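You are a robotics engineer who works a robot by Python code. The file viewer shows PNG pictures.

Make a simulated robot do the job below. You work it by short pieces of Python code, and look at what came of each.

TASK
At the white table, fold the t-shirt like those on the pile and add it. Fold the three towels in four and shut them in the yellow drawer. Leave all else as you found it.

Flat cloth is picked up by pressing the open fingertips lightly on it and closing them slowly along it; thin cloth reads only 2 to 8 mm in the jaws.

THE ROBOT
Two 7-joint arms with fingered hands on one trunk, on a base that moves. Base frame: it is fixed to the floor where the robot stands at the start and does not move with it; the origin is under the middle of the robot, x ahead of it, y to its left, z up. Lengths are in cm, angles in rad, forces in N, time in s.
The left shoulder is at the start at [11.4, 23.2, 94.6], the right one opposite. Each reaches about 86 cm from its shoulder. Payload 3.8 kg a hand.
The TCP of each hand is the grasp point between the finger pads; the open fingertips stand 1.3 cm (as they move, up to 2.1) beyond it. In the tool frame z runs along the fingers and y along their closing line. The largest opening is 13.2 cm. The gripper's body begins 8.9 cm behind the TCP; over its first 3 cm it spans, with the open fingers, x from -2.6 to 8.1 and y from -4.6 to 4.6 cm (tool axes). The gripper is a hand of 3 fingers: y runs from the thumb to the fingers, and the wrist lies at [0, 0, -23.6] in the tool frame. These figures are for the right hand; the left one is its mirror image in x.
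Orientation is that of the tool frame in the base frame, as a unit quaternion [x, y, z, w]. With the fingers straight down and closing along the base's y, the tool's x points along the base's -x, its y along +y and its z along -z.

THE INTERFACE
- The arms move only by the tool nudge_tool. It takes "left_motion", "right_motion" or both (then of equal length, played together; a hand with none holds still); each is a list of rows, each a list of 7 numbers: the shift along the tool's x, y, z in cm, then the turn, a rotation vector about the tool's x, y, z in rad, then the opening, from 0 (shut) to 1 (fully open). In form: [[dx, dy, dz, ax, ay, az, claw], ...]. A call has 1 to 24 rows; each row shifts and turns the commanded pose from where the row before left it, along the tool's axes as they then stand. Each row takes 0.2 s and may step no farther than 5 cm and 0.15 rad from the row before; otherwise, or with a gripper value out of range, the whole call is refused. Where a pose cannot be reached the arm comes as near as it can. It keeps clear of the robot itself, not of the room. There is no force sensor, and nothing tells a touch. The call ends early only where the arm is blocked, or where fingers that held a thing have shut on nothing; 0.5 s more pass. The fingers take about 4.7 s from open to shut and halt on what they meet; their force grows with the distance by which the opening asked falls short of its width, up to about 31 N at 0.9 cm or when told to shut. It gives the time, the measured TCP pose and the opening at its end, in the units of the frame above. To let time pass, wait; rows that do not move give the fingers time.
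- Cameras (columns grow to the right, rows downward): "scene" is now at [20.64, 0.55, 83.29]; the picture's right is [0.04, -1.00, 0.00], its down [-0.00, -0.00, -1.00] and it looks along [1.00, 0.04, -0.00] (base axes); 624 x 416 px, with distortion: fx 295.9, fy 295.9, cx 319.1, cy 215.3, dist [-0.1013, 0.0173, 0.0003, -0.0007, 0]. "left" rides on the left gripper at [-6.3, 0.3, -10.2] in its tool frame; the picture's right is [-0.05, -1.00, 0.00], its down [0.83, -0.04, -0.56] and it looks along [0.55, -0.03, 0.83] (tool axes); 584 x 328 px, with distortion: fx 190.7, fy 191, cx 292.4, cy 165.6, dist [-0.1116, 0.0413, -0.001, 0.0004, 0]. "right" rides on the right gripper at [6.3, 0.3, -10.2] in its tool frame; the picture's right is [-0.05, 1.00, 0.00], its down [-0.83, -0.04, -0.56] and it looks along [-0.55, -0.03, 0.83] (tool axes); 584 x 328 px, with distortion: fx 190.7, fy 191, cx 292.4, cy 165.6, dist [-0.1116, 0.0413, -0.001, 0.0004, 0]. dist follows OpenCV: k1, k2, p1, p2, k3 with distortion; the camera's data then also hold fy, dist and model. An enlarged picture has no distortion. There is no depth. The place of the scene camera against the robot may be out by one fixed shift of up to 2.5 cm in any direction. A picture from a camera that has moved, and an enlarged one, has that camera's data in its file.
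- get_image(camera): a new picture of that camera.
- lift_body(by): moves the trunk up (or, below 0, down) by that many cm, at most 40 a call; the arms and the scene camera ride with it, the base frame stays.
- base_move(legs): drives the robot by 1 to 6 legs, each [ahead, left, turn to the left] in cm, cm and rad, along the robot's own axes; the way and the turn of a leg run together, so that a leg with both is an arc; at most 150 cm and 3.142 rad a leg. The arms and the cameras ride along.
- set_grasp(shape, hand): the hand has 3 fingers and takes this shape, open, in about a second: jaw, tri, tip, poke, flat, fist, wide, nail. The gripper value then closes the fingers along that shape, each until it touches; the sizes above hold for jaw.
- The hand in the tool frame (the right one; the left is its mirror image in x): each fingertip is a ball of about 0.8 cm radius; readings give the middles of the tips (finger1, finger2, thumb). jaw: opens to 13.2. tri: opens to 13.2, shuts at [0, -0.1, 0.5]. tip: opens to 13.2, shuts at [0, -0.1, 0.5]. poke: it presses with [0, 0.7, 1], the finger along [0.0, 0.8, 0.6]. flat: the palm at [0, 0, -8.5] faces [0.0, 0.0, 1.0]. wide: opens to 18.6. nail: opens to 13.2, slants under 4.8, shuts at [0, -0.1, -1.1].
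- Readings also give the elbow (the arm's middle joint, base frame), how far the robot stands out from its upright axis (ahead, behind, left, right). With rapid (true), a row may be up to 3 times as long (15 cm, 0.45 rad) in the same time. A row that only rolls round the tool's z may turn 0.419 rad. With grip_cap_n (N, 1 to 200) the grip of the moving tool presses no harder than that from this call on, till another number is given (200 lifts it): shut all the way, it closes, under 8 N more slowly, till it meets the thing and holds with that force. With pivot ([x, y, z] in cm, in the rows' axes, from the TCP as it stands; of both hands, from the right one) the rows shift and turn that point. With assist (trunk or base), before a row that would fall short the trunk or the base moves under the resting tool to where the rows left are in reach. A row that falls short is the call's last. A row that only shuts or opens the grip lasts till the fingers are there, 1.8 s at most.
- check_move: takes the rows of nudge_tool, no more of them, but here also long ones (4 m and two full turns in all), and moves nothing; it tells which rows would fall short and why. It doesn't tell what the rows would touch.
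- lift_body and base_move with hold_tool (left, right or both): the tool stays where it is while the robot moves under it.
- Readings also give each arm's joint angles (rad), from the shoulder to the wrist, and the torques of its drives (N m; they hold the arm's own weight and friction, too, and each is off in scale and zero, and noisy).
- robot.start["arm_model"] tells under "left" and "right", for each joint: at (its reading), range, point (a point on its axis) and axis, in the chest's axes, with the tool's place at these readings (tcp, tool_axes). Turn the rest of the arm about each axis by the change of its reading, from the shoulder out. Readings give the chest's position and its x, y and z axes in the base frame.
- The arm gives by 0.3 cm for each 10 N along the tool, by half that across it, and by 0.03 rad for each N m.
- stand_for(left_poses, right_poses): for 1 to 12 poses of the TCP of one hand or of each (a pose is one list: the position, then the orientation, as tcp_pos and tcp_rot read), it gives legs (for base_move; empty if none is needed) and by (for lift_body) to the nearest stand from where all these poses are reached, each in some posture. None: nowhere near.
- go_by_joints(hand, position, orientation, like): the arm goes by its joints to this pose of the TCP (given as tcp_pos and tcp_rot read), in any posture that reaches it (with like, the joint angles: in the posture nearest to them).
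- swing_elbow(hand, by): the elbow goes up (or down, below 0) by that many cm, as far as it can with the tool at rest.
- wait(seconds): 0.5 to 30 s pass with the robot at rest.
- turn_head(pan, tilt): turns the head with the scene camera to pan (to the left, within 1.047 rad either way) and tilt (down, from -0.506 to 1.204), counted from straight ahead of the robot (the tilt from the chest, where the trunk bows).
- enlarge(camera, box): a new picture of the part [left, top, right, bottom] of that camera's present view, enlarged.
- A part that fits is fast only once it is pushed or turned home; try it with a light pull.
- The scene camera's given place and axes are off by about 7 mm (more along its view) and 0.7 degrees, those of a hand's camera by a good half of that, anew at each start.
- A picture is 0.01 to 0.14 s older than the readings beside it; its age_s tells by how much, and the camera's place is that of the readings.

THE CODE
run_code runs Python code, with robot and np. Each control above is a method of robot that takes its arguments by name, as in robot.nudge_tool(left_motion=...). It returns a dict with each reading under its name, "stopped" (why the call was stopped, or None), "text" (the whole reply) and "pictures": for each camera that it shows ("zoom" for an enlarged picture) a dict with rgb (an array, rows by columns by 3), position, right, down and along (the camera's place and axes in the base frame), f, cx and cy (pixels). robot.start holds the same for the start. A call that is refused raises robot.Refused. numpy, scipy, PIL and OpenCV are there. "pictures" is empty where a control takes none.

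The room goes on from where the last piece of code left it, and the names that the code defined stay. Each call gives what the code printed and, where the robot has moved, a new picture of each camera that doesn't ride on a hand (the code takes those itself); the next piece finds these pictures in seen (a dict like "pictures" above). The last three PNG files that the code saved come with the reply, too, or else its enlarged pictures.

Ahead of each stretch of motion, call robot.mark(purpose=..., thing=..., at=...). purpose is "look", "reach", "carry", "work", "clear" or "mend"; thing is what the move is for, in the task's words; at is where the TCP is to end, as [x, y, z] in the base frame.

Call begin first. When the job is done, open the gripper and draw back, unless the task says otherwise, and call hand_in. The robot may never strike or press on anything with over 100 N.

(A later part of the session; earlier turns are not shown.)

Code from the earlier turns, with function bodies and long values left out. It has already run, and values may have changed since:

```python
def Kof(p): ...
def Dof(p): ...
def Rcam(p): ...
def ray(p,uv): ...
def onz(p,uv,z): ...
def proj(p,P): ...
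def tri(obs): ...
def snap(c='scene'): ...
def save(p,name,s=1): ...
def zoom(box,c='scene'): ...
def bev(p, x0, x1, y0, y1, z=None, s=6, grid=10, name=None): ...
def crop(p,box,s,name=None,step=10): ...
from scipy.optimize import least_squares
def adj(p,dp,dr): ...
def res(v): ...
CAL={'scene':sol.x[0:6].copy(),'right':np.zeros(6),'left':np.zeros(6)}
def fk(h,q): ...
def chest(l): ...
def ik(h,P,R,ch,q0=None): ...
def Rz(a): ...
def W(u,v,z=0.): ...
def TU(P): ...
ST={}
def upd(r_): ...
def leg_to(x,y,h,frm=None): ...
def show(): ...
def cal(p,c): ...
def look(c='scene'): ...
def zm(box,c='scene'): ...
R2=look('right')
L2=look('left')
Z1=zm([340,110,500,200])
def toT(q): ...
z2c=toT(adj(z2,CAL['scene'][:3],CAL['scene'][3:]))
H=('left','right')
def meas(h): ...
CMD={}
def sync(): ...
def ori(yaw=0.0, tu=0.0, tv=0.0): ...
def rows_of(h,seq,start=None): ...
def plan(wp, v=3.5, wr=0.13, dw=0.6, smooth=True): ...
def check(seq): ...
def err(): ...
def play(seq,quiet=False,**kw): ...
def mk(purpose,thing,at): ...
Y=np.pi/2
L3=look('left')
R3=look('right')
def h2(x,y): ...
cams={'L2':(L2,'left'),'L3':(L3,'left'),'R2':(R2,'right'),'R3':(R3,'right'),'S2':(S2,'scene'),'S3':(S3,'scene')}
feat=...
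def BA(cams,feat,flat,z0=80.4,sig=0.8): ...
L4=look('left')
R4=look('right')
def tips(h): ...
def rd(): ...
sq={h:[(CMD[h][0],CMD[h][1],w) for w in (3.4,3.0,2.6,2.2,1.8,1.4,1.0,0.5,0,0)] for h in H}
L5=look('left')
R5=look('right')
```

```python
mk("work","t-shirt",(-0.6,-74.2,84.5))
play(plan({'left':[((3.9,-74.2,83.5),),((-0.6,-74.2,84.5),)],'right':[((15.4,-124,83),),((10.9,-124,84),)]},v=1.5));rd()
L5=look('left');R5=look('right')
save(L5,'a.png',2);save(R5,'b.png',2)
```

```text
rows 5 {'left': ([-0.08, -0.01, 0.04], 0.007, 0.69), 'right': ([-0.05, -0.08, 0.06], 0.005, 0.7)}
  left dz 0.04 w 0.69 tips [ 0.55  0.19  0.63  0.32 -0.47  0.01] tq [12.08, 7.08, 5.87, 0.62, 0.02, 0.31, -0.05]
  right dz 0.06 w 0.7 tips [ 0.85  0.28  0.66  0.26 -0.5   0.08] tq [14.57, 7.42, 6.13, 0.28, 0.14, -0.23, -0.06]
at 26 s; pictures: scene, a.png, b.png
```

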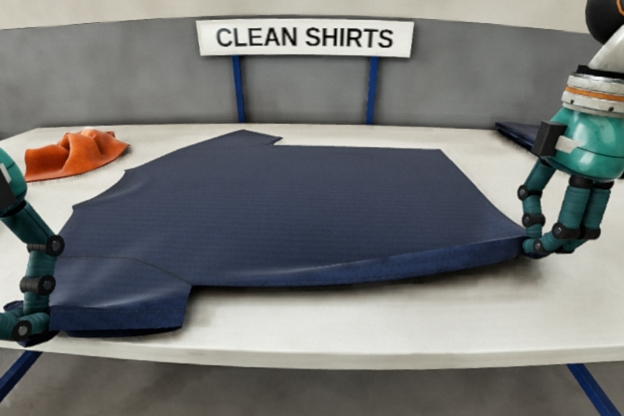

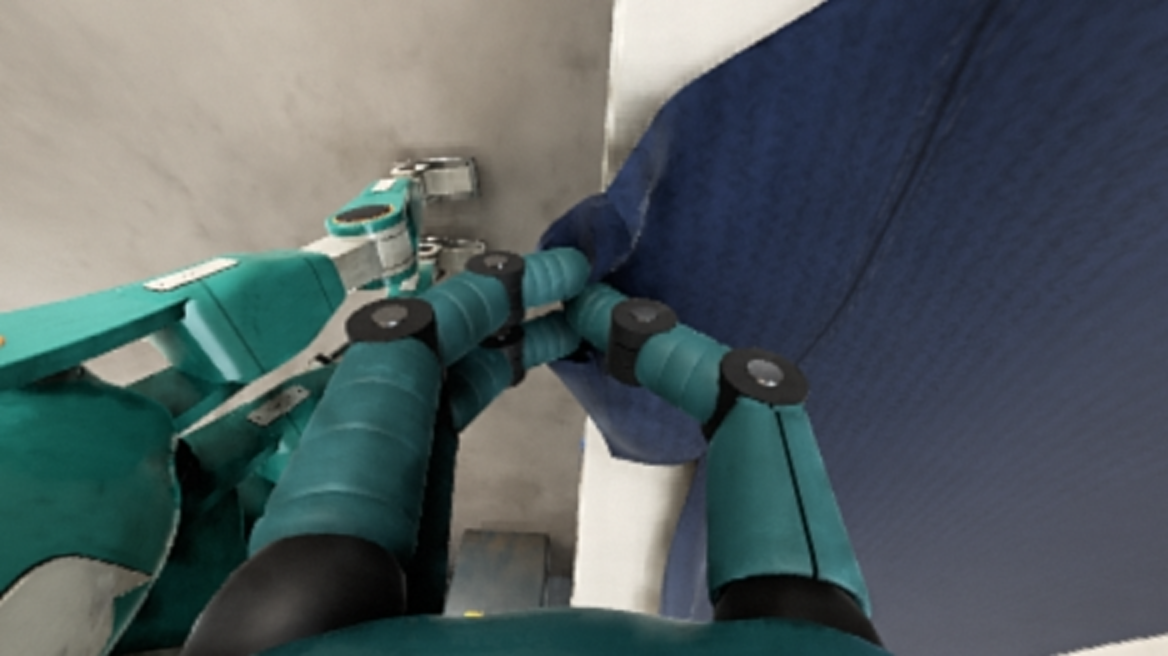

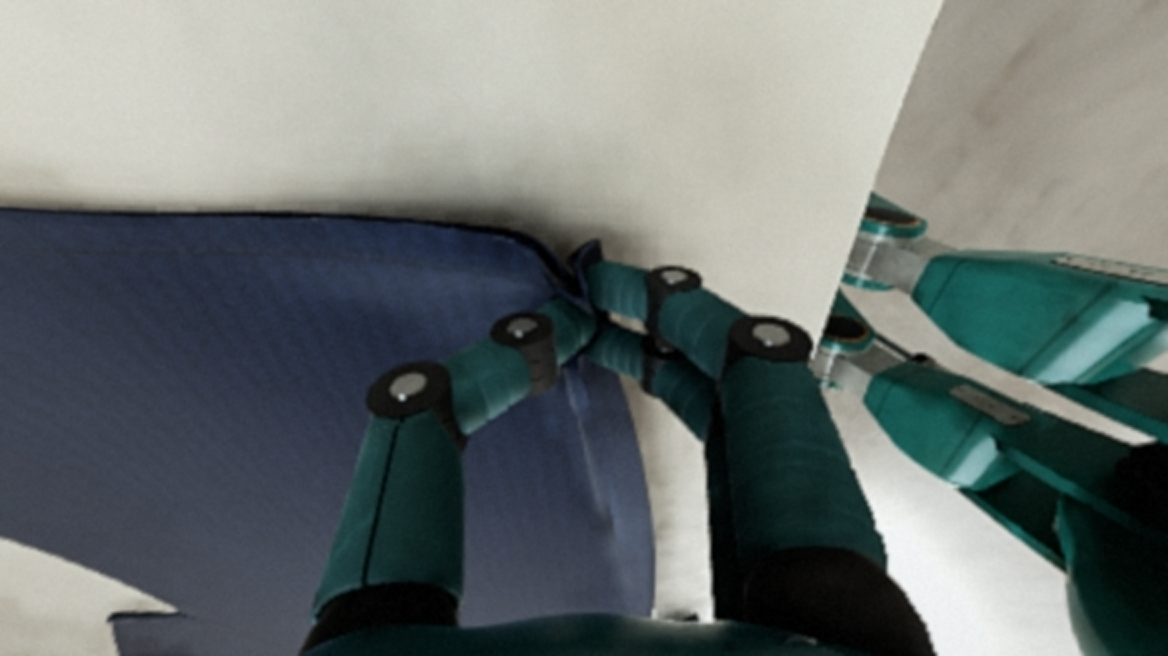

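```python
cams.update(L4=(L4,'left'),R4=(R4,'right'))
feat['cuff']['L4']=h2(646,480);feat['tip']['L4']=h2(465,240);feat['hem']['R4']=h2(675,217)
def BA2(cams,feat,zf,sig=0.8):
    names=list(feat);cn=list(cams);X0=np.array([tri([(cams[c][0],uv) for c,uv in feat[k].items()])[0] for k in names])
    ci={'scene':0,'left':6,'right':12};n0=18+6*len(cn)
    def mkcam(v,c):
        p_,t=cams[c];d=v[ci[t]:ci[t]+6];e=v[18+6*cn.index(c):][:6]
        return adj(p_,(d[:3] if t=='scene' else Rcam(p_)@d[:3])+e[:3],d[3:]+e[3:])
    def res(v):
        X=v[n0:].reshape(-1,3);out=[];cc={c:mkcam(v,c) for c in cams}
        for i,k in enumerate(names):
            for c,uv in feat[k].items(): out+=list((proj(cc[c],X[i])[0]-uv)/sig)
            if k in zf: out.append((X[i,2]-zf[k])/0.2)
        for j,c in enumerate(cn):
            e=v[18+6*j:][:6];sp,sr=(.05,.001) if cams[c][1]=='scene' else (.3,.006);out+=list(e[:3]/sp)+list(e[3:]/sr)
        return np.r_[out,v[0:3]/1.0,v[3:6]/.009,v[6:9]/.25,v[9:12]/.005,v[12:15]/.25,v[15:18]/.005]
    so=least_squares(res,np.r_[np.zeros(n0),X0.ravel()],loss='soft_l1')
    print('cost',so.cost);print(np.round(so.x[:18].reshape(3,6),3).tolist())
    for j,c in enumerate(cn): print(c,np.round(so.x[18+6*j:][:6],3).tolist())
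    for k,x in zip(names,so.x[n0:].reshape(-1,3)):print(k,x,{c:np.round(proj(mkcam(so.x,c),x)[0]-uv,1).tolist() for c,uv in feat[k].items()})
    return so
so3=BA2(cams,feat,{k:80.35 for k in feat})
```

```text
cost 18.02005804993839
[[-0.219, 0.181, 0.025, 0.002, 0.004, -0.0], [0.133, 0.166, 0.029, -0.002, -0.005, 0.003], [-0.125, 0.124, -0.229, -0.005, 0.001, -0.001]]
L2 [-0.135, -0.323, 0.057, -0.004, 0.001, 0.004]
L3 [0.055, 0.016, 0.095, -0.0, -0.007, 0.0]
R2 [-0.136, 0.163, 0.189, -0.0, 0.012, 0.003]
R3 [0.144, 0.0, 0.149, -0.006, -0.003, -0.004]
S2 [0.033, 0.018, 0.022, 0.0, -0.001, -0.0]
S3 [-0.034, -0.018, -0.022, -0.0, 0.001, 0.0]
L4 [-0.098, -0.071, -0.074, 0.0, -0.001, 0.0]
R4 [0.214, 0.122, -0.004, -0.001, -0.001, -0.0]
tip [  0.04 -73.09  80.35] {'L2': [-0.5, 0.2], 'R2': [0.0, 0.5], 'L3': [-0.0, -0.2], 'R3': [1.2, 0.7], 'S3': [0.3, 0.2], 'L4': [0.0, 0.1]}
cuff [  8.26 -86.52  80.44] {'L2': [0.6, -0.0], 'R2': [0.3, -0.6], 'L3': [0.2, 0.2], 'R3': [-1.2, -0.5], 'S3': [-0.2, 0.5], 'S2': [-0.1, -0.3], 'L4': [-0.1, -0.1]}
pit [ 12.95 -84.57  80.29] {'L2': [0.5, -0.0], 'R2': [0.1, 0.2], 'R3': [0.3, -0.3], 'S3': [-0.7, 0.5], 'S2': [0.1, -0.6]}
hem [  12.88 -126.1    80.28] {'L2': [-0.2, 0.1], 'R2': [-0.2, -0.1], 'L3': [0.1, 0.4], 'R3': [-0.1, 0.1], 'S3': [0.3, 0.3], 'S2': [-0.2, -0.2], 'R4': [-0.1, 0.1]}
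hemf [  61.72 -126.43   80.24] {'R2': [-0.1, -0.1], 'L3': [-0.2, -0.2], 'S3': [0.4, -0.7], 'S2': [-0.9, -0.3]}
cufff [ 67.65 -86.35  80.34] {'R3': [-0.0, 0.7], 'S3': [0.2, 0.7], 'S2': [0.0, 0.3], 'R2': [-0.1, 0.4]}
tipf [ 75.2  -74.76  80.44] {'R3': [-0.2, -0.3], 'S3': [0.7, -0.5], 'S2': [-0.8, 1.1]}
col [ 30.43 -55.82  80.33] {'L2': [0.0, -0.0], 'R2': [0.1, 0.1]}
colf [ 45.26 -56.48  80.25] {'R2': [0.3, -0.4], 'S3': [0.2, -0.5]}
sh [ 16.93 -61.74  80.35] {'L2': [-0.0, -0.0], 'R2': [-0.0, -0.0]}
at 26 s; pictures: none, as the robot has not moved
```

```python
d_=so3.x[:18].reshape(3,6)
CAL['scene']=CAL['scene']+d_[0];CAL['left']=d_[1].copy();CAL['right']=d_[2].copy()
Z1c=adj(Z1,d_[0,:3],d_[0,3:]);z2d=adj(z2c,d_[0,:3],d_[0,3:])
for zz in(82.5,83.5): print(zz,onz(Z1c,np.array([(750,570),(1045,521),(503,545),(1084,452),(85,353),(560,303)])/2,zz)[:,:2].tolist().__repr__()[:0],onz(Z1c,np.array([(750,570),(1045,521),(503,545),(1084,452),(85,353),(560,303)])/2,zz)[:,:2].ravel())
for zz in(80.4,81,81.5): print(zz,onz(Z1c,np.array([(737,625),(1048,582),(495,598),(1099,507),(108,393)])/2,zz)[:,:2].ravel())
ZT=80.3
S=look();bev(S,-10,80,-140,-40,s=10,grid=5,name='a.png')
seq=plan({'left':[((-14.4,-74.2,84.0),ori(Y,-0.12))],'right':[((-2.9,-124,83.5),)]},v=2.0)
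check(seq)
```

```text
82.5  [  37.69 -157.68   38.51 -172.06   42.94 -151.61   45.23 -181.84   75.13 -152.31   77.58 -181.77]
83.5  [  35.27 -155.2    36.05 -168.93   40.28 -149.41   42.47 -178.27   71.01 -150.07   73.35 -178.2 ]
80.4 [  38.07 -157.97   37.82 -172.15   43.39 -151.97   44.38 -182.42   75.53 -153.89]
81 [  36.73 -156.61   36.5  -170.43   41.92 -150.76   42.89 -180.45   73.26 -152.63]
81.5 [  35.62 -155.47   35.39 -169.     40.7  -149.74   41.65 -178.8    71.37 -151.58]
check: every row is in reach
left fingertips at the last pose, as now bent (base frame): [[46.9, -41.5, 83.8], [46.7, -43.9, 83.7], [47.9, -42.7, 83.9]]
right fingertips at the last pose, as now bent (base frame): [[55.0, -94.3, 83.2], [55.2, -91.9, 83.2], [56.4, -93.1, 83.4]]
at 26 s; pictures: scene, a.png
```

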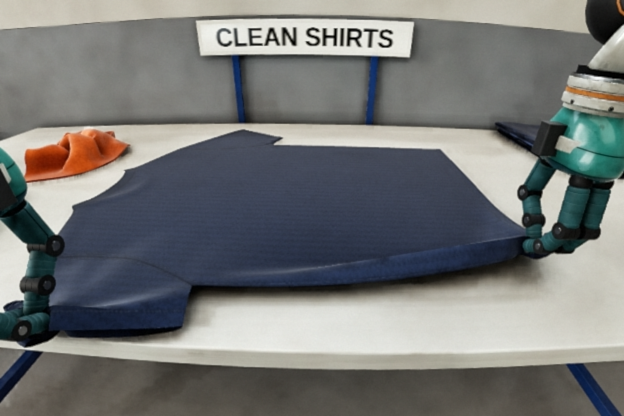

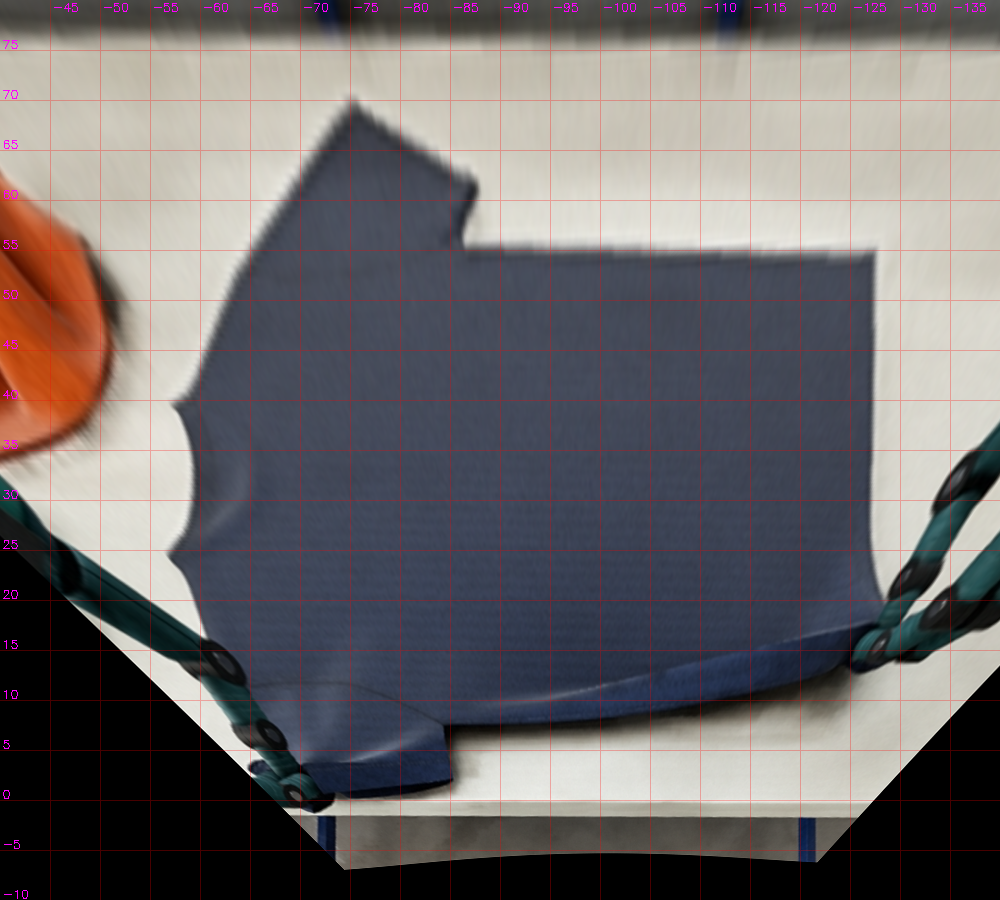

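```python
mk("work","t-shirt",(-14.8,-74.2,84))
seq=plan({'left':[((-14.9,-74.2,84.0),ori(Y,-0.14))],'right':[((-2.7,-124,83.5),)]},v=2.0)
play(seq)
seq=plan({'left':[((-12,-74.2,89),ori(Y,-0.14)),((-6,-74.2,94),ori(Y,-0.1)),((2,-74.2,96),ori(Y,-0.1))],'right':[((-1.8,-124,84.8),ori(Y,-0.1)),((0,-124,86.2),ori(Y,-0.2)),((2.5,-124,87),ori(Y,-0.3))]},v=2.5)
check(seq)
S=look();bev(S,-10,80,-140,-40,s=10,grid=5,name='a.png')
```

```text
rows 8 {'left': ([-0.06, -0.02, -0.03], 0.004, 0.68), 'right': ([-0.08, -0.01, 0.06], 0.003, 0.7)}
check: every row is in reach
left fingertips at the last pose, as now bent (base frame): [[63.3, -42.4, 95.8], [63.0, -44.8, 95.8], [64.2, -43.7, 95.9]]
right fingertips at the last pose, as now bent (base frame): [[60.3, -94.6, 87.0], [60.6, -92.2, 86.9], [61.7, -93.5, 86.8]]
at 29 s; pictures: scene, a.png
```

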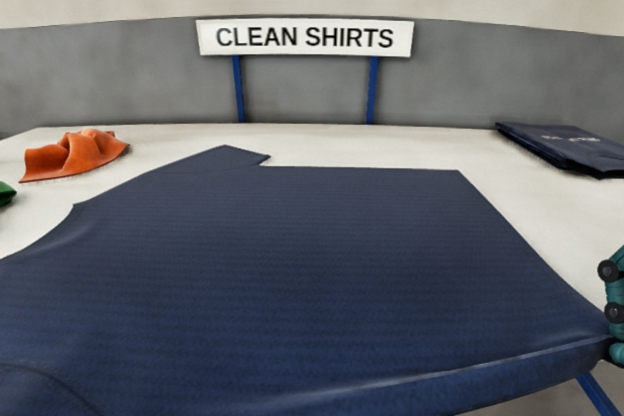

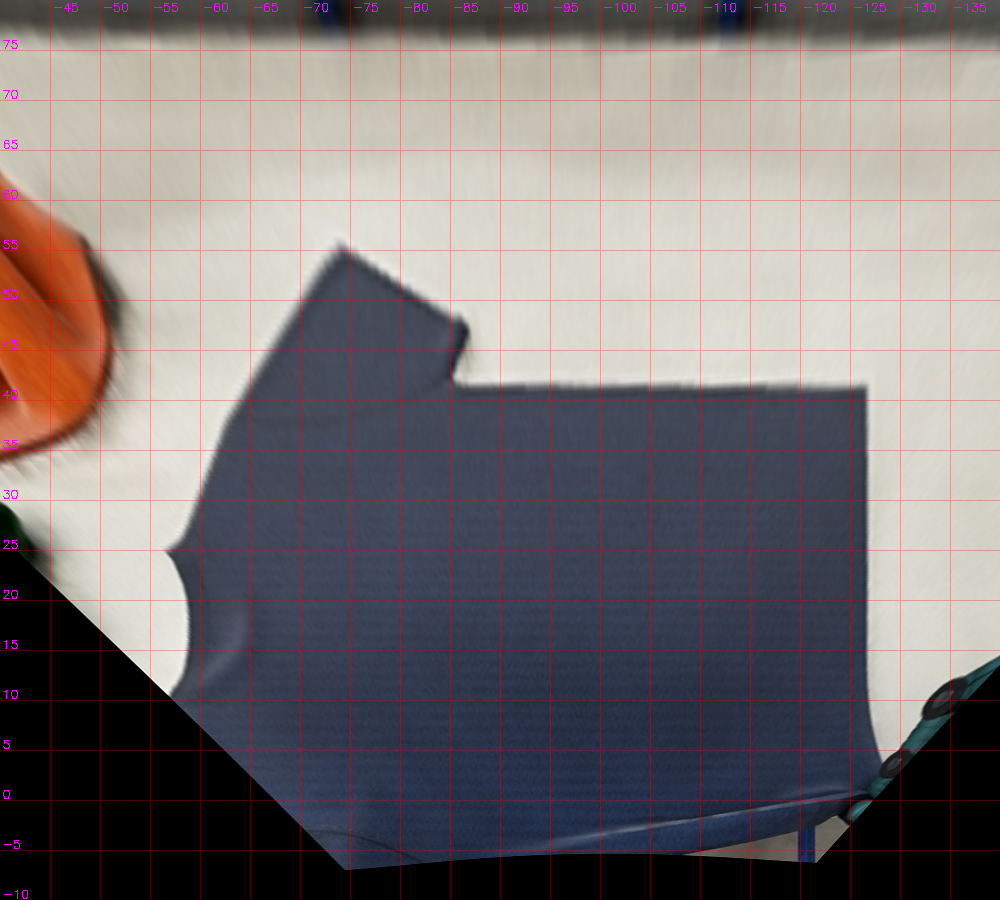

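```python
mk("work","t-shirt",(12,-74.2,94))
seq=plan({'left':[((-10,-74.2,92),ori(Y,-0.2)),((0,-74.2,98),ori(Y,-0.3)),((12,-74.2,94),ori(Y,-0.35))],
 'right':[((-0.5,-124,87),ori(Y,-0.25)),((3.5,-124,89.5),ori(Y,-0.5)),((7.5,-124,87.5),ori(Y,-0.72))]},v=2.5)
if 'every row' in check(seq):
    play(seq)
    L5=look('left');R5=look('right');save(L5,'a.png',2);save(R5,'b.png',2)
```

```text
check: every row is in reach
left fingertips at the last pose, as now bent (base frame): [[73.2, -43.0, 94.0], [72.9, -45.4, 93.9], [74.2, -44.3, 93.8]]
right fingertips at the last pose, as now bent (base frame): [[65.4, -94.9, 87.8], [65.6, -92.5, 87.7], [66.5, -93.8, 87.1]]
rows 14 {'left': ([-0.02, 0.05, -0.01], 0.004, 0.68), 'right': ([0.06, 0.03, 0.07], 0.002, 0.7)}
at 33 s; pictures: scene, a.png, b.png
```

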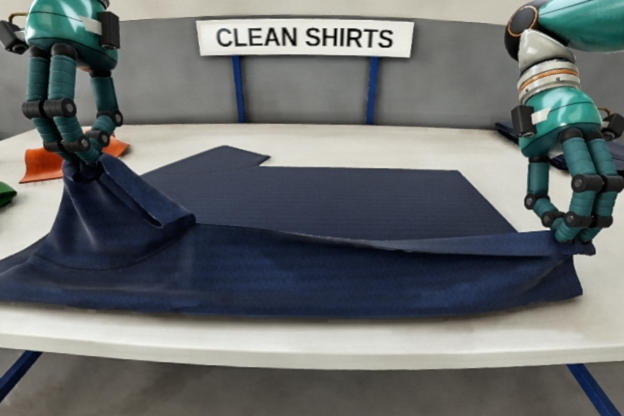

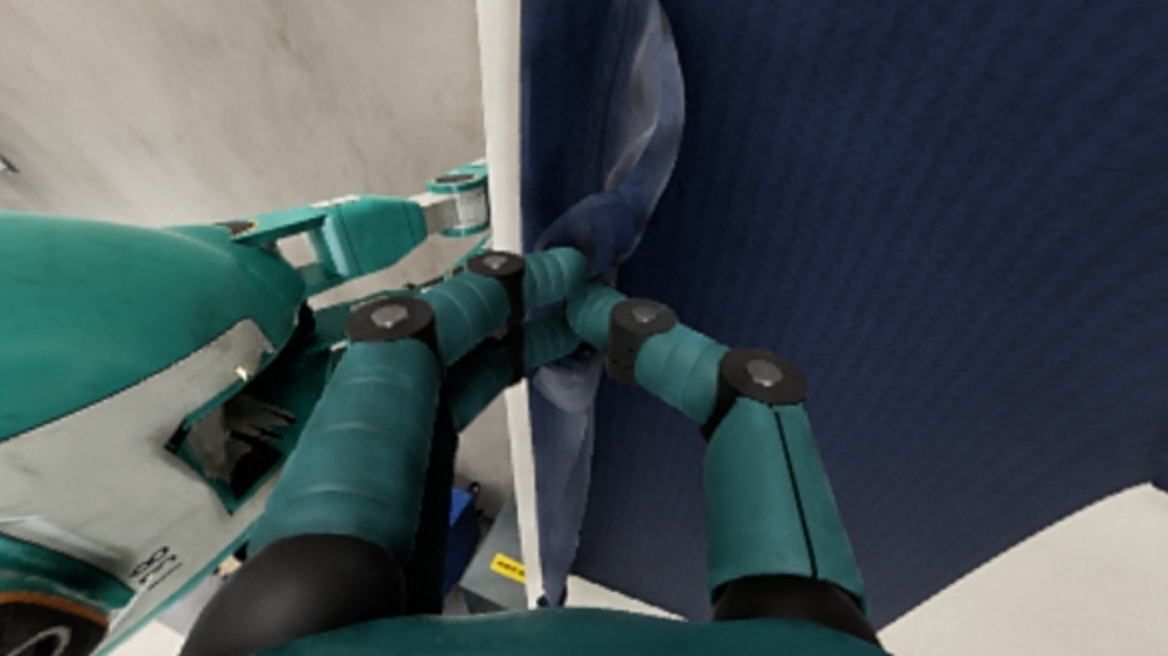

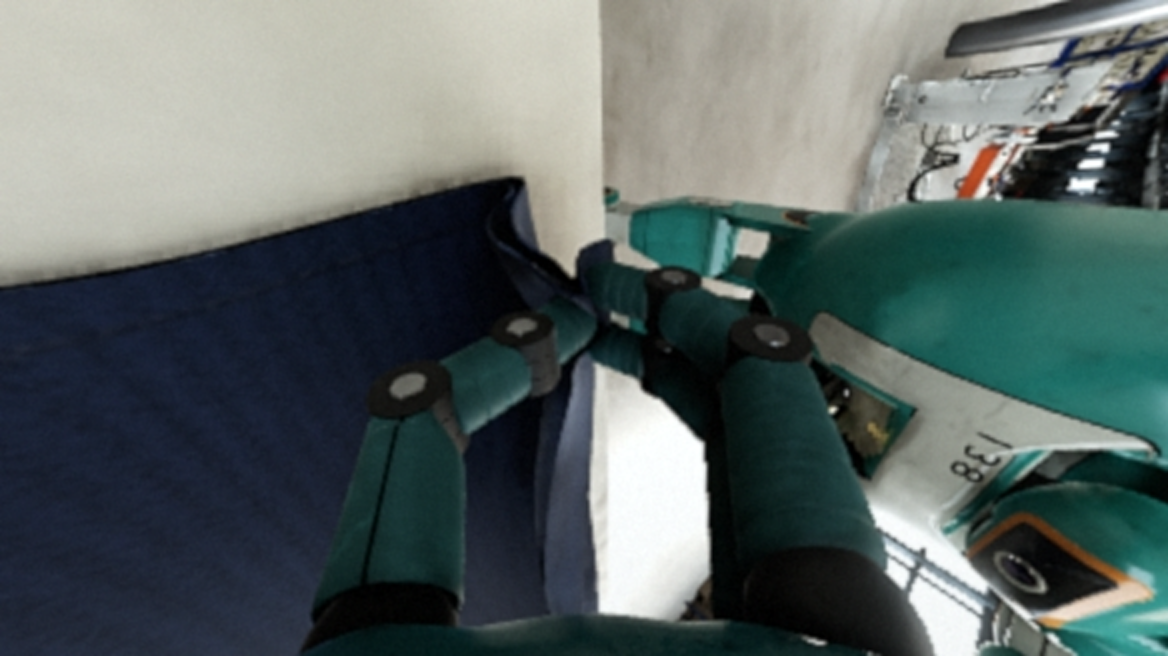

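```python
S=look()
print(onz(S,[(583,294),(450,313),(300,317),(150,311),(20,301)],81.0))
mk("work","t-shirt",(19.5,-74.2,84.3))
seq=plan({'left':[((17,-74.2,89),ori(Y,-0.22)),((19.3,-74.2,84.3),ori(Y,-0.15))],
 'right':[((8.2,-124,85.7),ori(Y,-0.68)),((8.3,-124,84.0),ori(Y,-0.65))]},v=2.0)
if 'every row' in check(seq):
    play(seq)
    L5=look('left');R5=look('right');save(L5,'a.png',2);save(R5,'b.png',2)
    S=look();bev(S,-10,60,-140,-40,s=10,grid=5,name='c.png',z=81)
```

```text
[[   5.73 -127.03   81.  ]
 [   3.61 -110.9    81.  ]
 [   3.08  -96.47   81.  ]
 [   3.12  -81.9    81.  ]
 [   3.32  -67.07   81.  ]]
check: every row is in reach
left fingertips at the last pose, as now bent (base frame): [[80.5, -43.5, 84.2], [80.3, -45.9, 84.1], [81.5, -44.7, 84.2]]
right fingertips at the last pose, as now bent (base frame): [[66.1, -94.9, 84.2], [66.4, -92.5, 84.2], [67.4, -93.8, 83.6]]
rows 7 {'left': ([-0.0, -0.05, 0.08], 0.005, 0.68), 'right': ([0.01, -0.0, -0.02], 0.005, 0.7)}
at 35 s; pictures: scene, a.png, b.png, c.png
```

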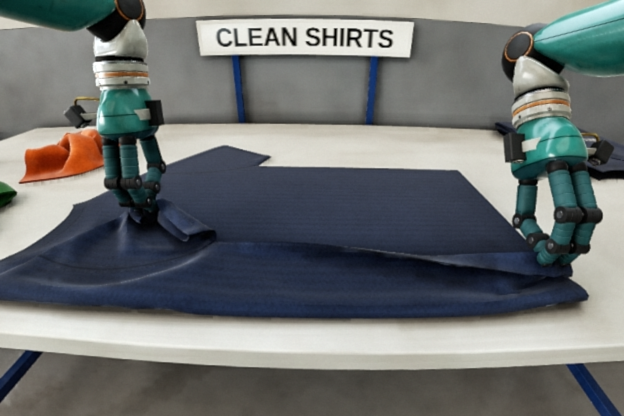

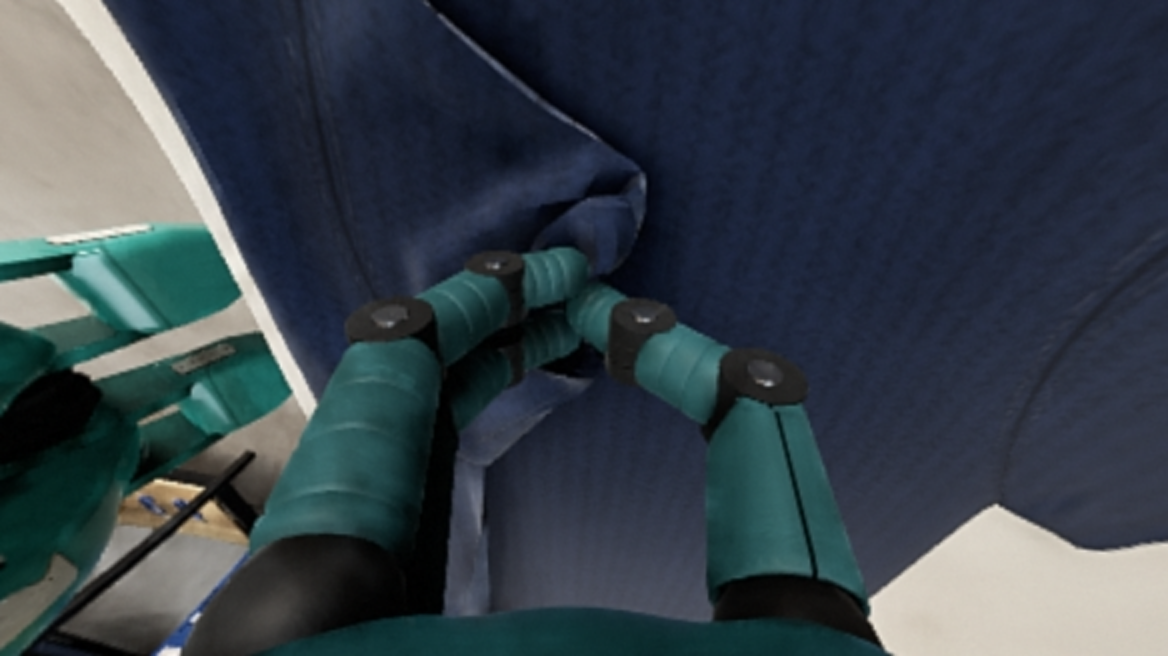

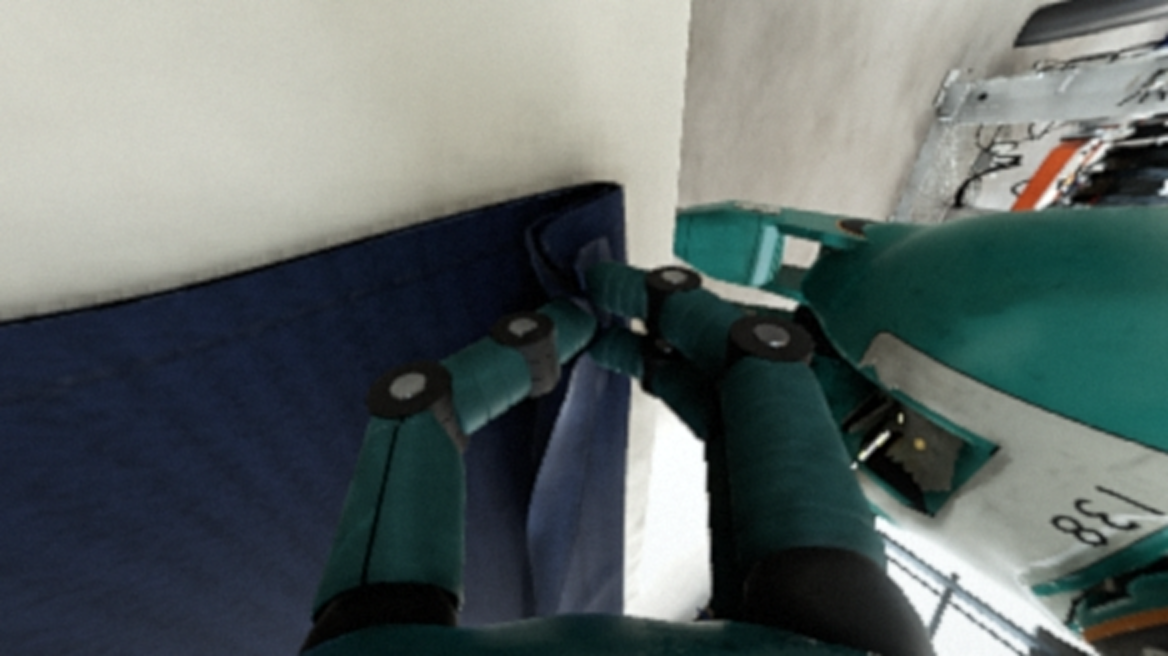

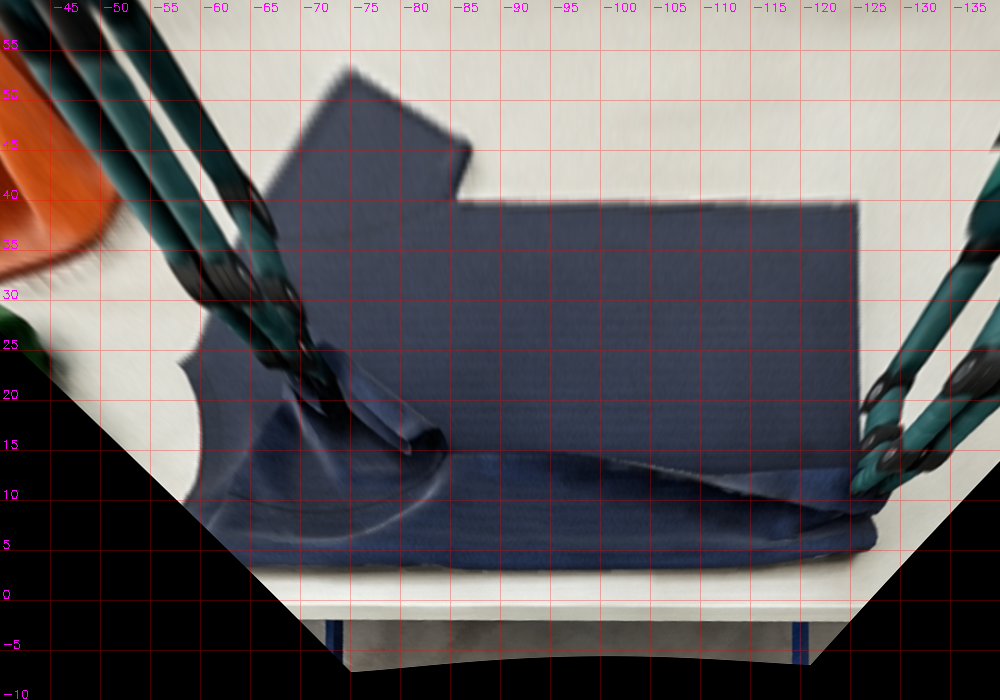

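```python
mk("clear","t-shirt",(24,-74.2,92))
seq=plan({'left':[((20.6,-74.2,83.5),ori(Y,-0.08),3.2),((25,-74.2,83.3),ori(Y,0.02),4.0),((27,-74.2,84),ori(Y,0.12),4.0),((25,-74.2,93),ori(Y,0.05),4.0)],
 'right':[((9.6,-124,83.8),ori(Y,-0.45),3.2),((14,-124,83.3),ori(Y,-0.2),4.0),((17.5,-124,83.6),ori(Y,-0.05),4.0),((19,-124,93),ori(Y,0),4.0)]},v=[1.5,1.5,1.5,3.5])
if 'every row' in check(seq):
    play(seq)
    L5=look('left');R5=look('right');save(L5,'a.png',2);save(R5,'b.png',2)
    S=look();bev(S,-10,60,-140,-40,s=10,grid=5,name='c.png',z=81)
```

```text
check: every row is in reach
left fingertips at the last pose, as now bent (base frame): [[86.2, -43.8, 92.8], [86.0, -46.2, 92.7], [87.2, -45.1, 93.0]]
right fingertips at the last pose, as now bent (base frame): [[76.8, -95.6, 92.7], [77.1, -93.2, 92.7], [78.2, -94.5, 92.9]]
rows 14 {'left': ([-0.04, 0.02, 0.04], 0.001, 3.89), 'right': ([-0.0, -0.0, 0.02], 0.003, 4.04)}
at 39 s; pictures: scene, a.png, b.png, c.png
```

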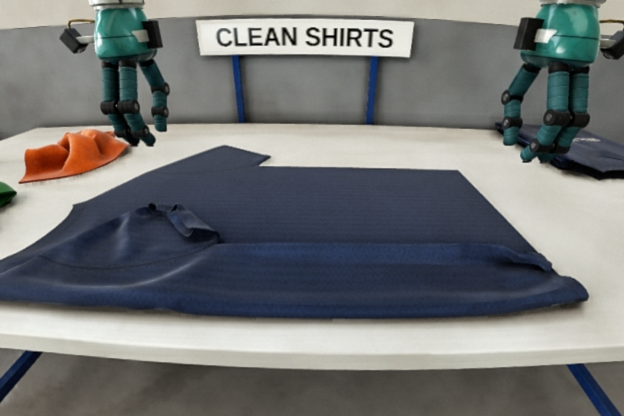

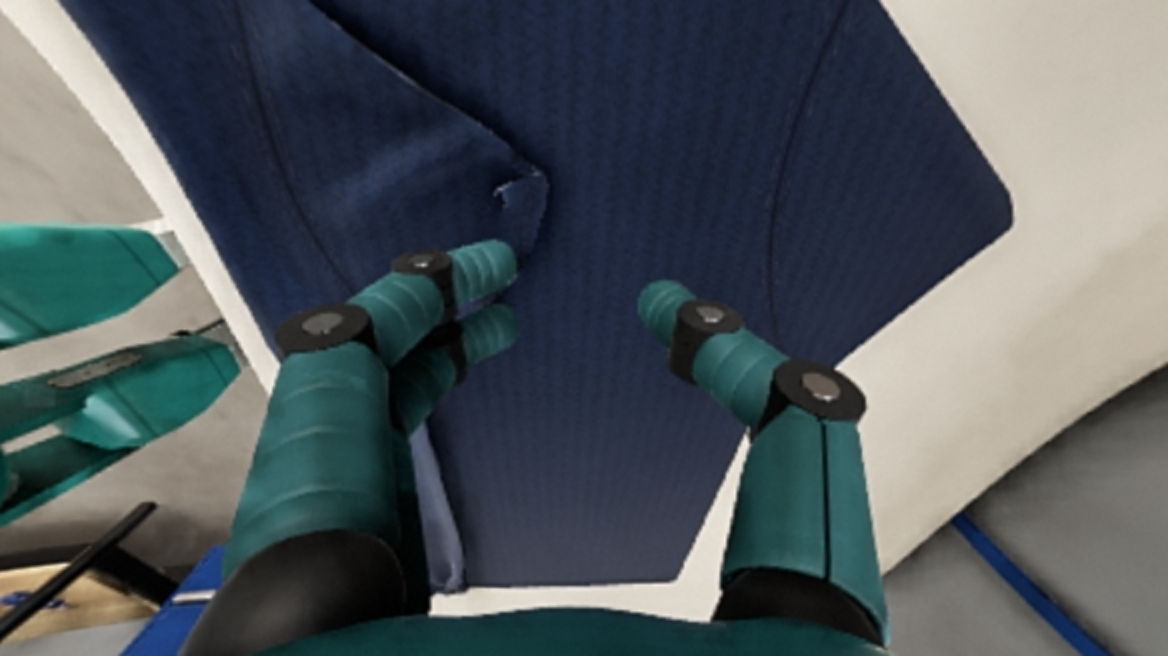

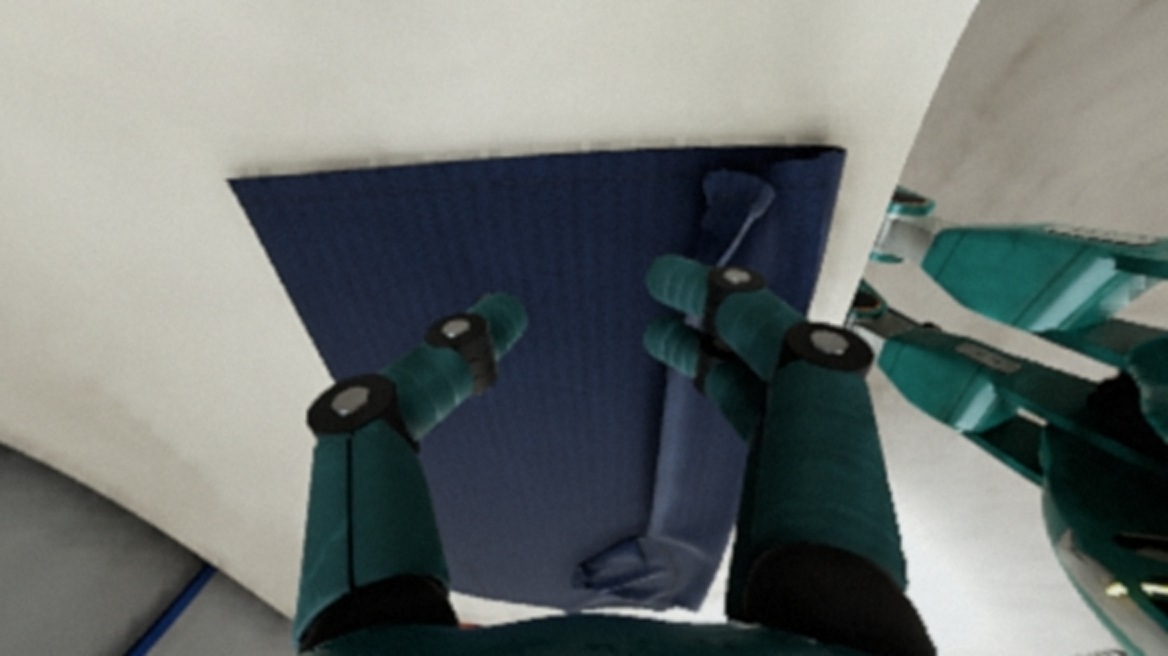

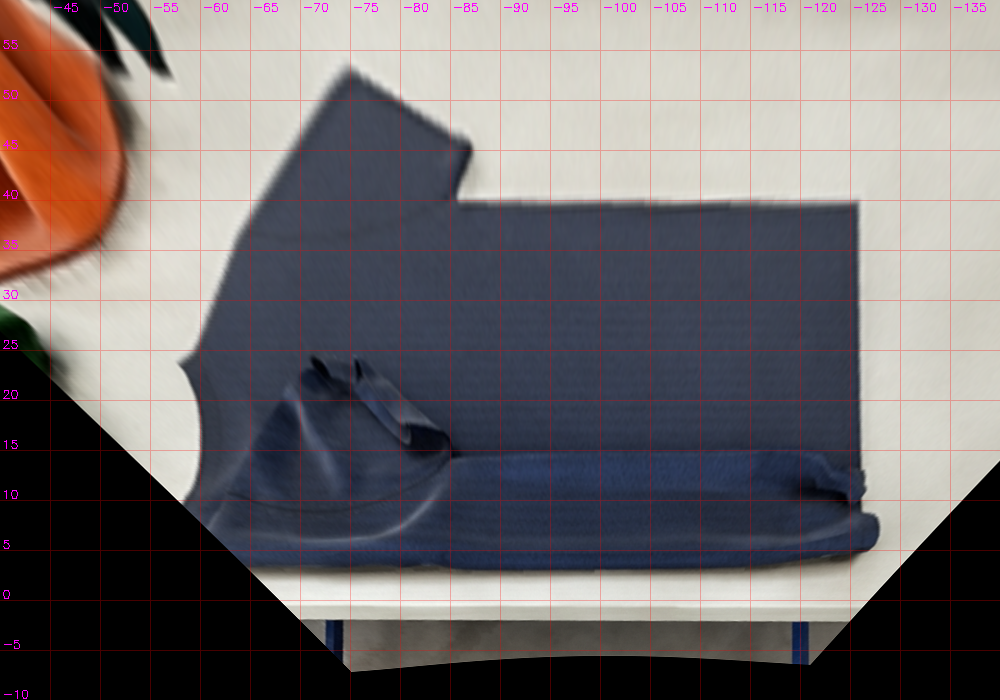

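```python
def bright(p,g=0.6):
    im=p['rgb'] if isinstance(p,dict) else p
    return (255*(im/255.)**g).astype(np.uint8)
save(bright(zm([470,220,610,320])),'a.png',1.6)
save(bright(zm([60,180,260,320])),'b.png',1.6)
save(bright(zm([320,60,440,140],'right')),'c.png',1.6)
```

```text
at 39 s; pictures: a.png, b.png, c.png
```

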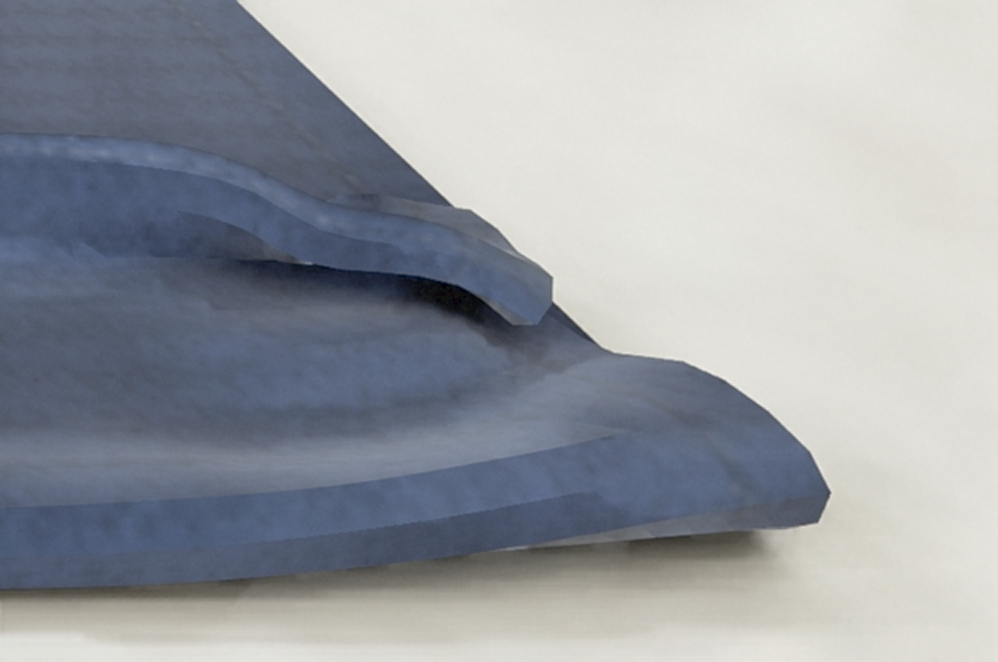

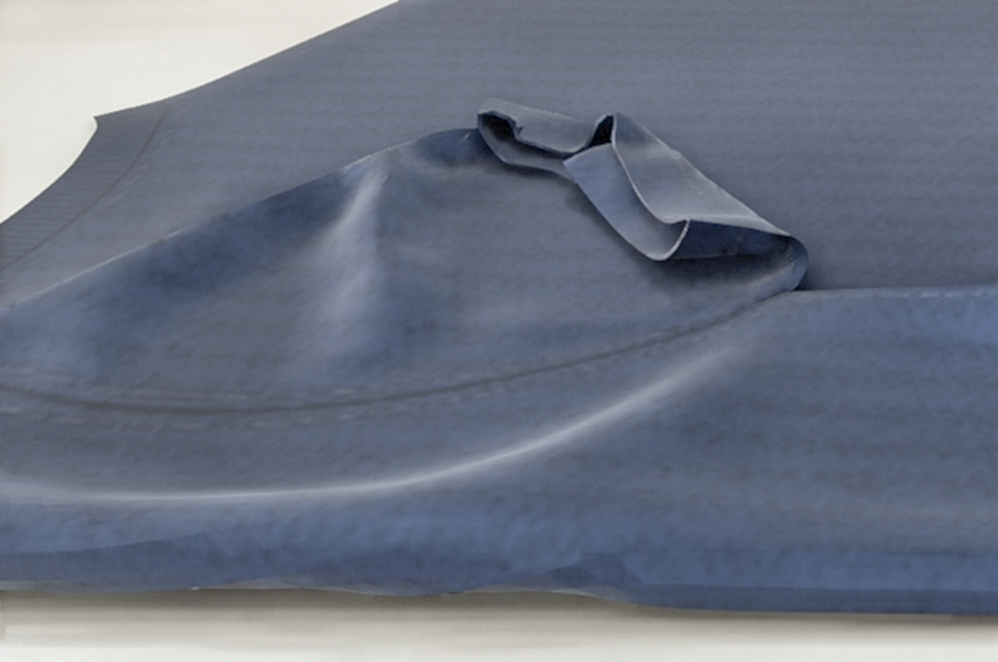

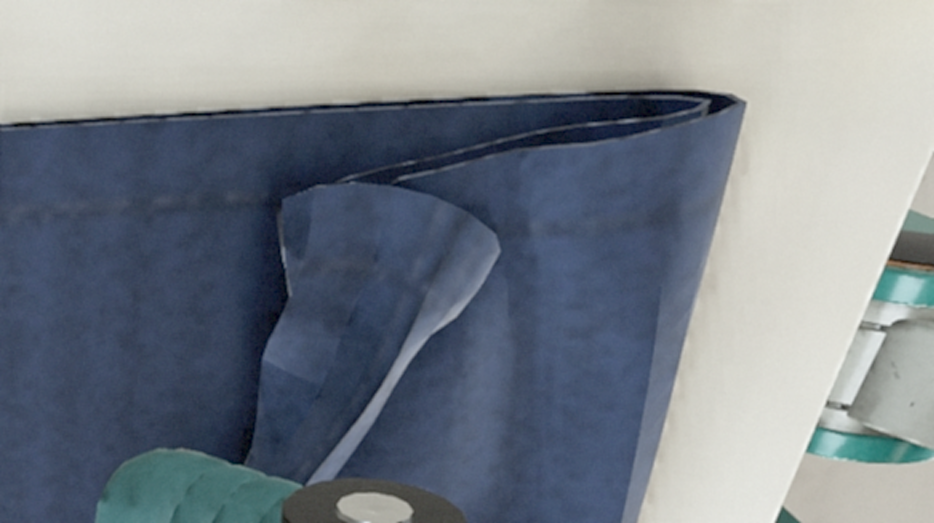

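```python
Za=zm([470,220,610,320]);Zb=zm([60,180,260,320]);Zc=zm([320,60,440,140],'right')
Zl=zm([180,60,340,170],'left');save(bright(Zl),'a.png',1.6)
print('hem corner',tri([(Za,np.array((530,322))/1.6),(Zc,np.array((498,248))/1.6)]))
print('fold end',tri([(Za,np.array((829,493))/1.6),(Zc,np.array((744,102))/1.6)]))
for z in(81.3,82,83): print(z,onz(Zb,np.array([(480,113),(565,160),(660,260),(688,220),(805,260),(613,115)])/1.6,z)[:,:2].ravel())
print(onz(Zc,np.array([(282,205),(265,360),(340,470)])/1.6,82))
```

```text
hem corner (array([   8.45, -124.49,   81.87]), [0.2307849566773458, 0.23078495667733837])
fold end (array([   4.7 , -126.74,   81.72]), [0.16033021222655264, 0.16033021222653335])
81.3 [ 23.54 -71.47  20.52 -75.84  15.05 -81.14  17.14 -81.17  15.16 -85.35  23.54 -76.11]
82 [ 22.32 -72.32  19.39 -76.55  14.1  -81.68  16.12 -81.71  14.2  -85.75  22.32 -76.82]
83 [ 20.57 -73.53  17.77 -77.56  12.73 -82.46  14.65 -82.48  12.83 -86.34  20.56 -77.82]
[[  12.36 -125.61   82.  ]
 [  12.31 -122.81   82.  ]
 [  10.51 -120.45   82.  ]]
at 39 s; pictures: a.png
```

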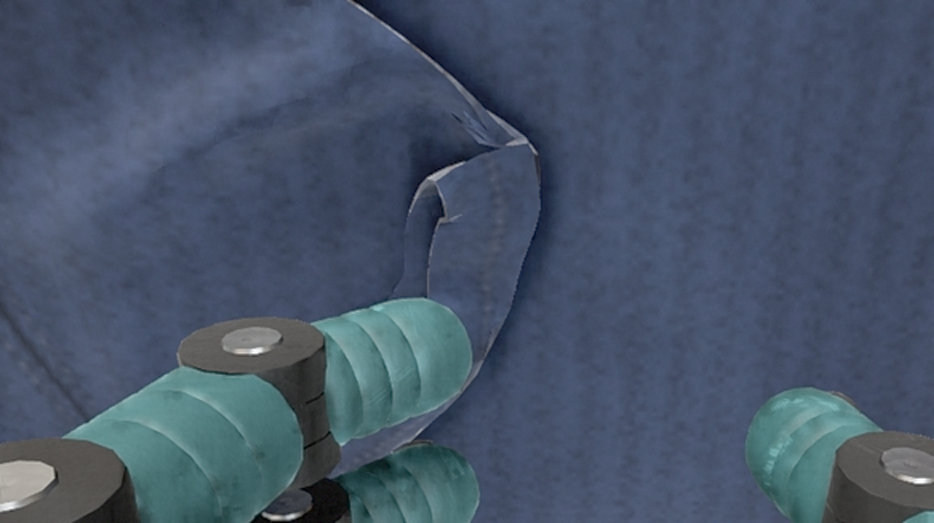

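```python
def lean(yaw,ang,dirn):
    # fingers down turned by yaw, then leaning by ang towards heading dirn (rad, 0=+u)
    return ori(yaw,ang*np.cos(dirn),ang*np.sin(dirn))
def at_fingers(p_,R_,w): return np.array(p_,float)-R_@np.array([0,w/2+0.8,0.5])
dl=-0.64;RLs=lean(Y+dl,0.3,dl);RRs=lean(Y,0.3,0)
mk("work","t-shirt",(28,-85,84))
seq=plan({'left':[(at_fingers((14.6,-75.6,85),RLs,7),RLs,7),(at_fingers((15.2,-76,81.9),RLs,7),),(at_fingers((20,-79.6,81.9),RLs,7),),(at_fingers((24.4,-82.9,82.0),RLs,7),),(at_fingers((24,-82,89),RLs,7),)],
 'right':[(at_fingers((6.2,-123.3,85),RRs,7),RRs,7),(at_fingers((6.8,-123.3,81.6),RRs,7),),(at_fingers((12,-123.3,81.5),RRs,7),),(at_fingers((17.3,-123.3,81.6),RRs,7),),(at_fingers((18,-123.3,89),RRs,7),)]},v=[3.5,1.5,1.4,1.4,3.5],smooth=False)
if 'every row' in check(seq):
    play(seq)
    save(bright(zm([470,200,610,320])),'a.png',1.3);save(bright(zm([60,180,260,320])),'b.png',1.3)
    S=look();bev(S,-10,60,-140,-40,s=10,grid=5,name='c.png',z=81)
```

```text
check: every row is in reach
left fingertips at the last pose, as now bent (base frame): [[87.1, -52.8, 89.5], [85.6, -54.6, 89.5], [90.5, -57.2, 91.2]]
right fingertips at the last pose, as now bent (base frame): [[78.1, -95.0, 89.5], [78.3, -92.6, 89.5], [83.6, -94.1, 91.3]]
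rows 18 {'left': ([-0.01, 0.04, -0.05], 0.006, 6.99), 'right': ([-0.09, -0.09, -0.03], 0.004, 6.95)}
at 43 s; pictures: scene, a.png, b.png, c.png
```

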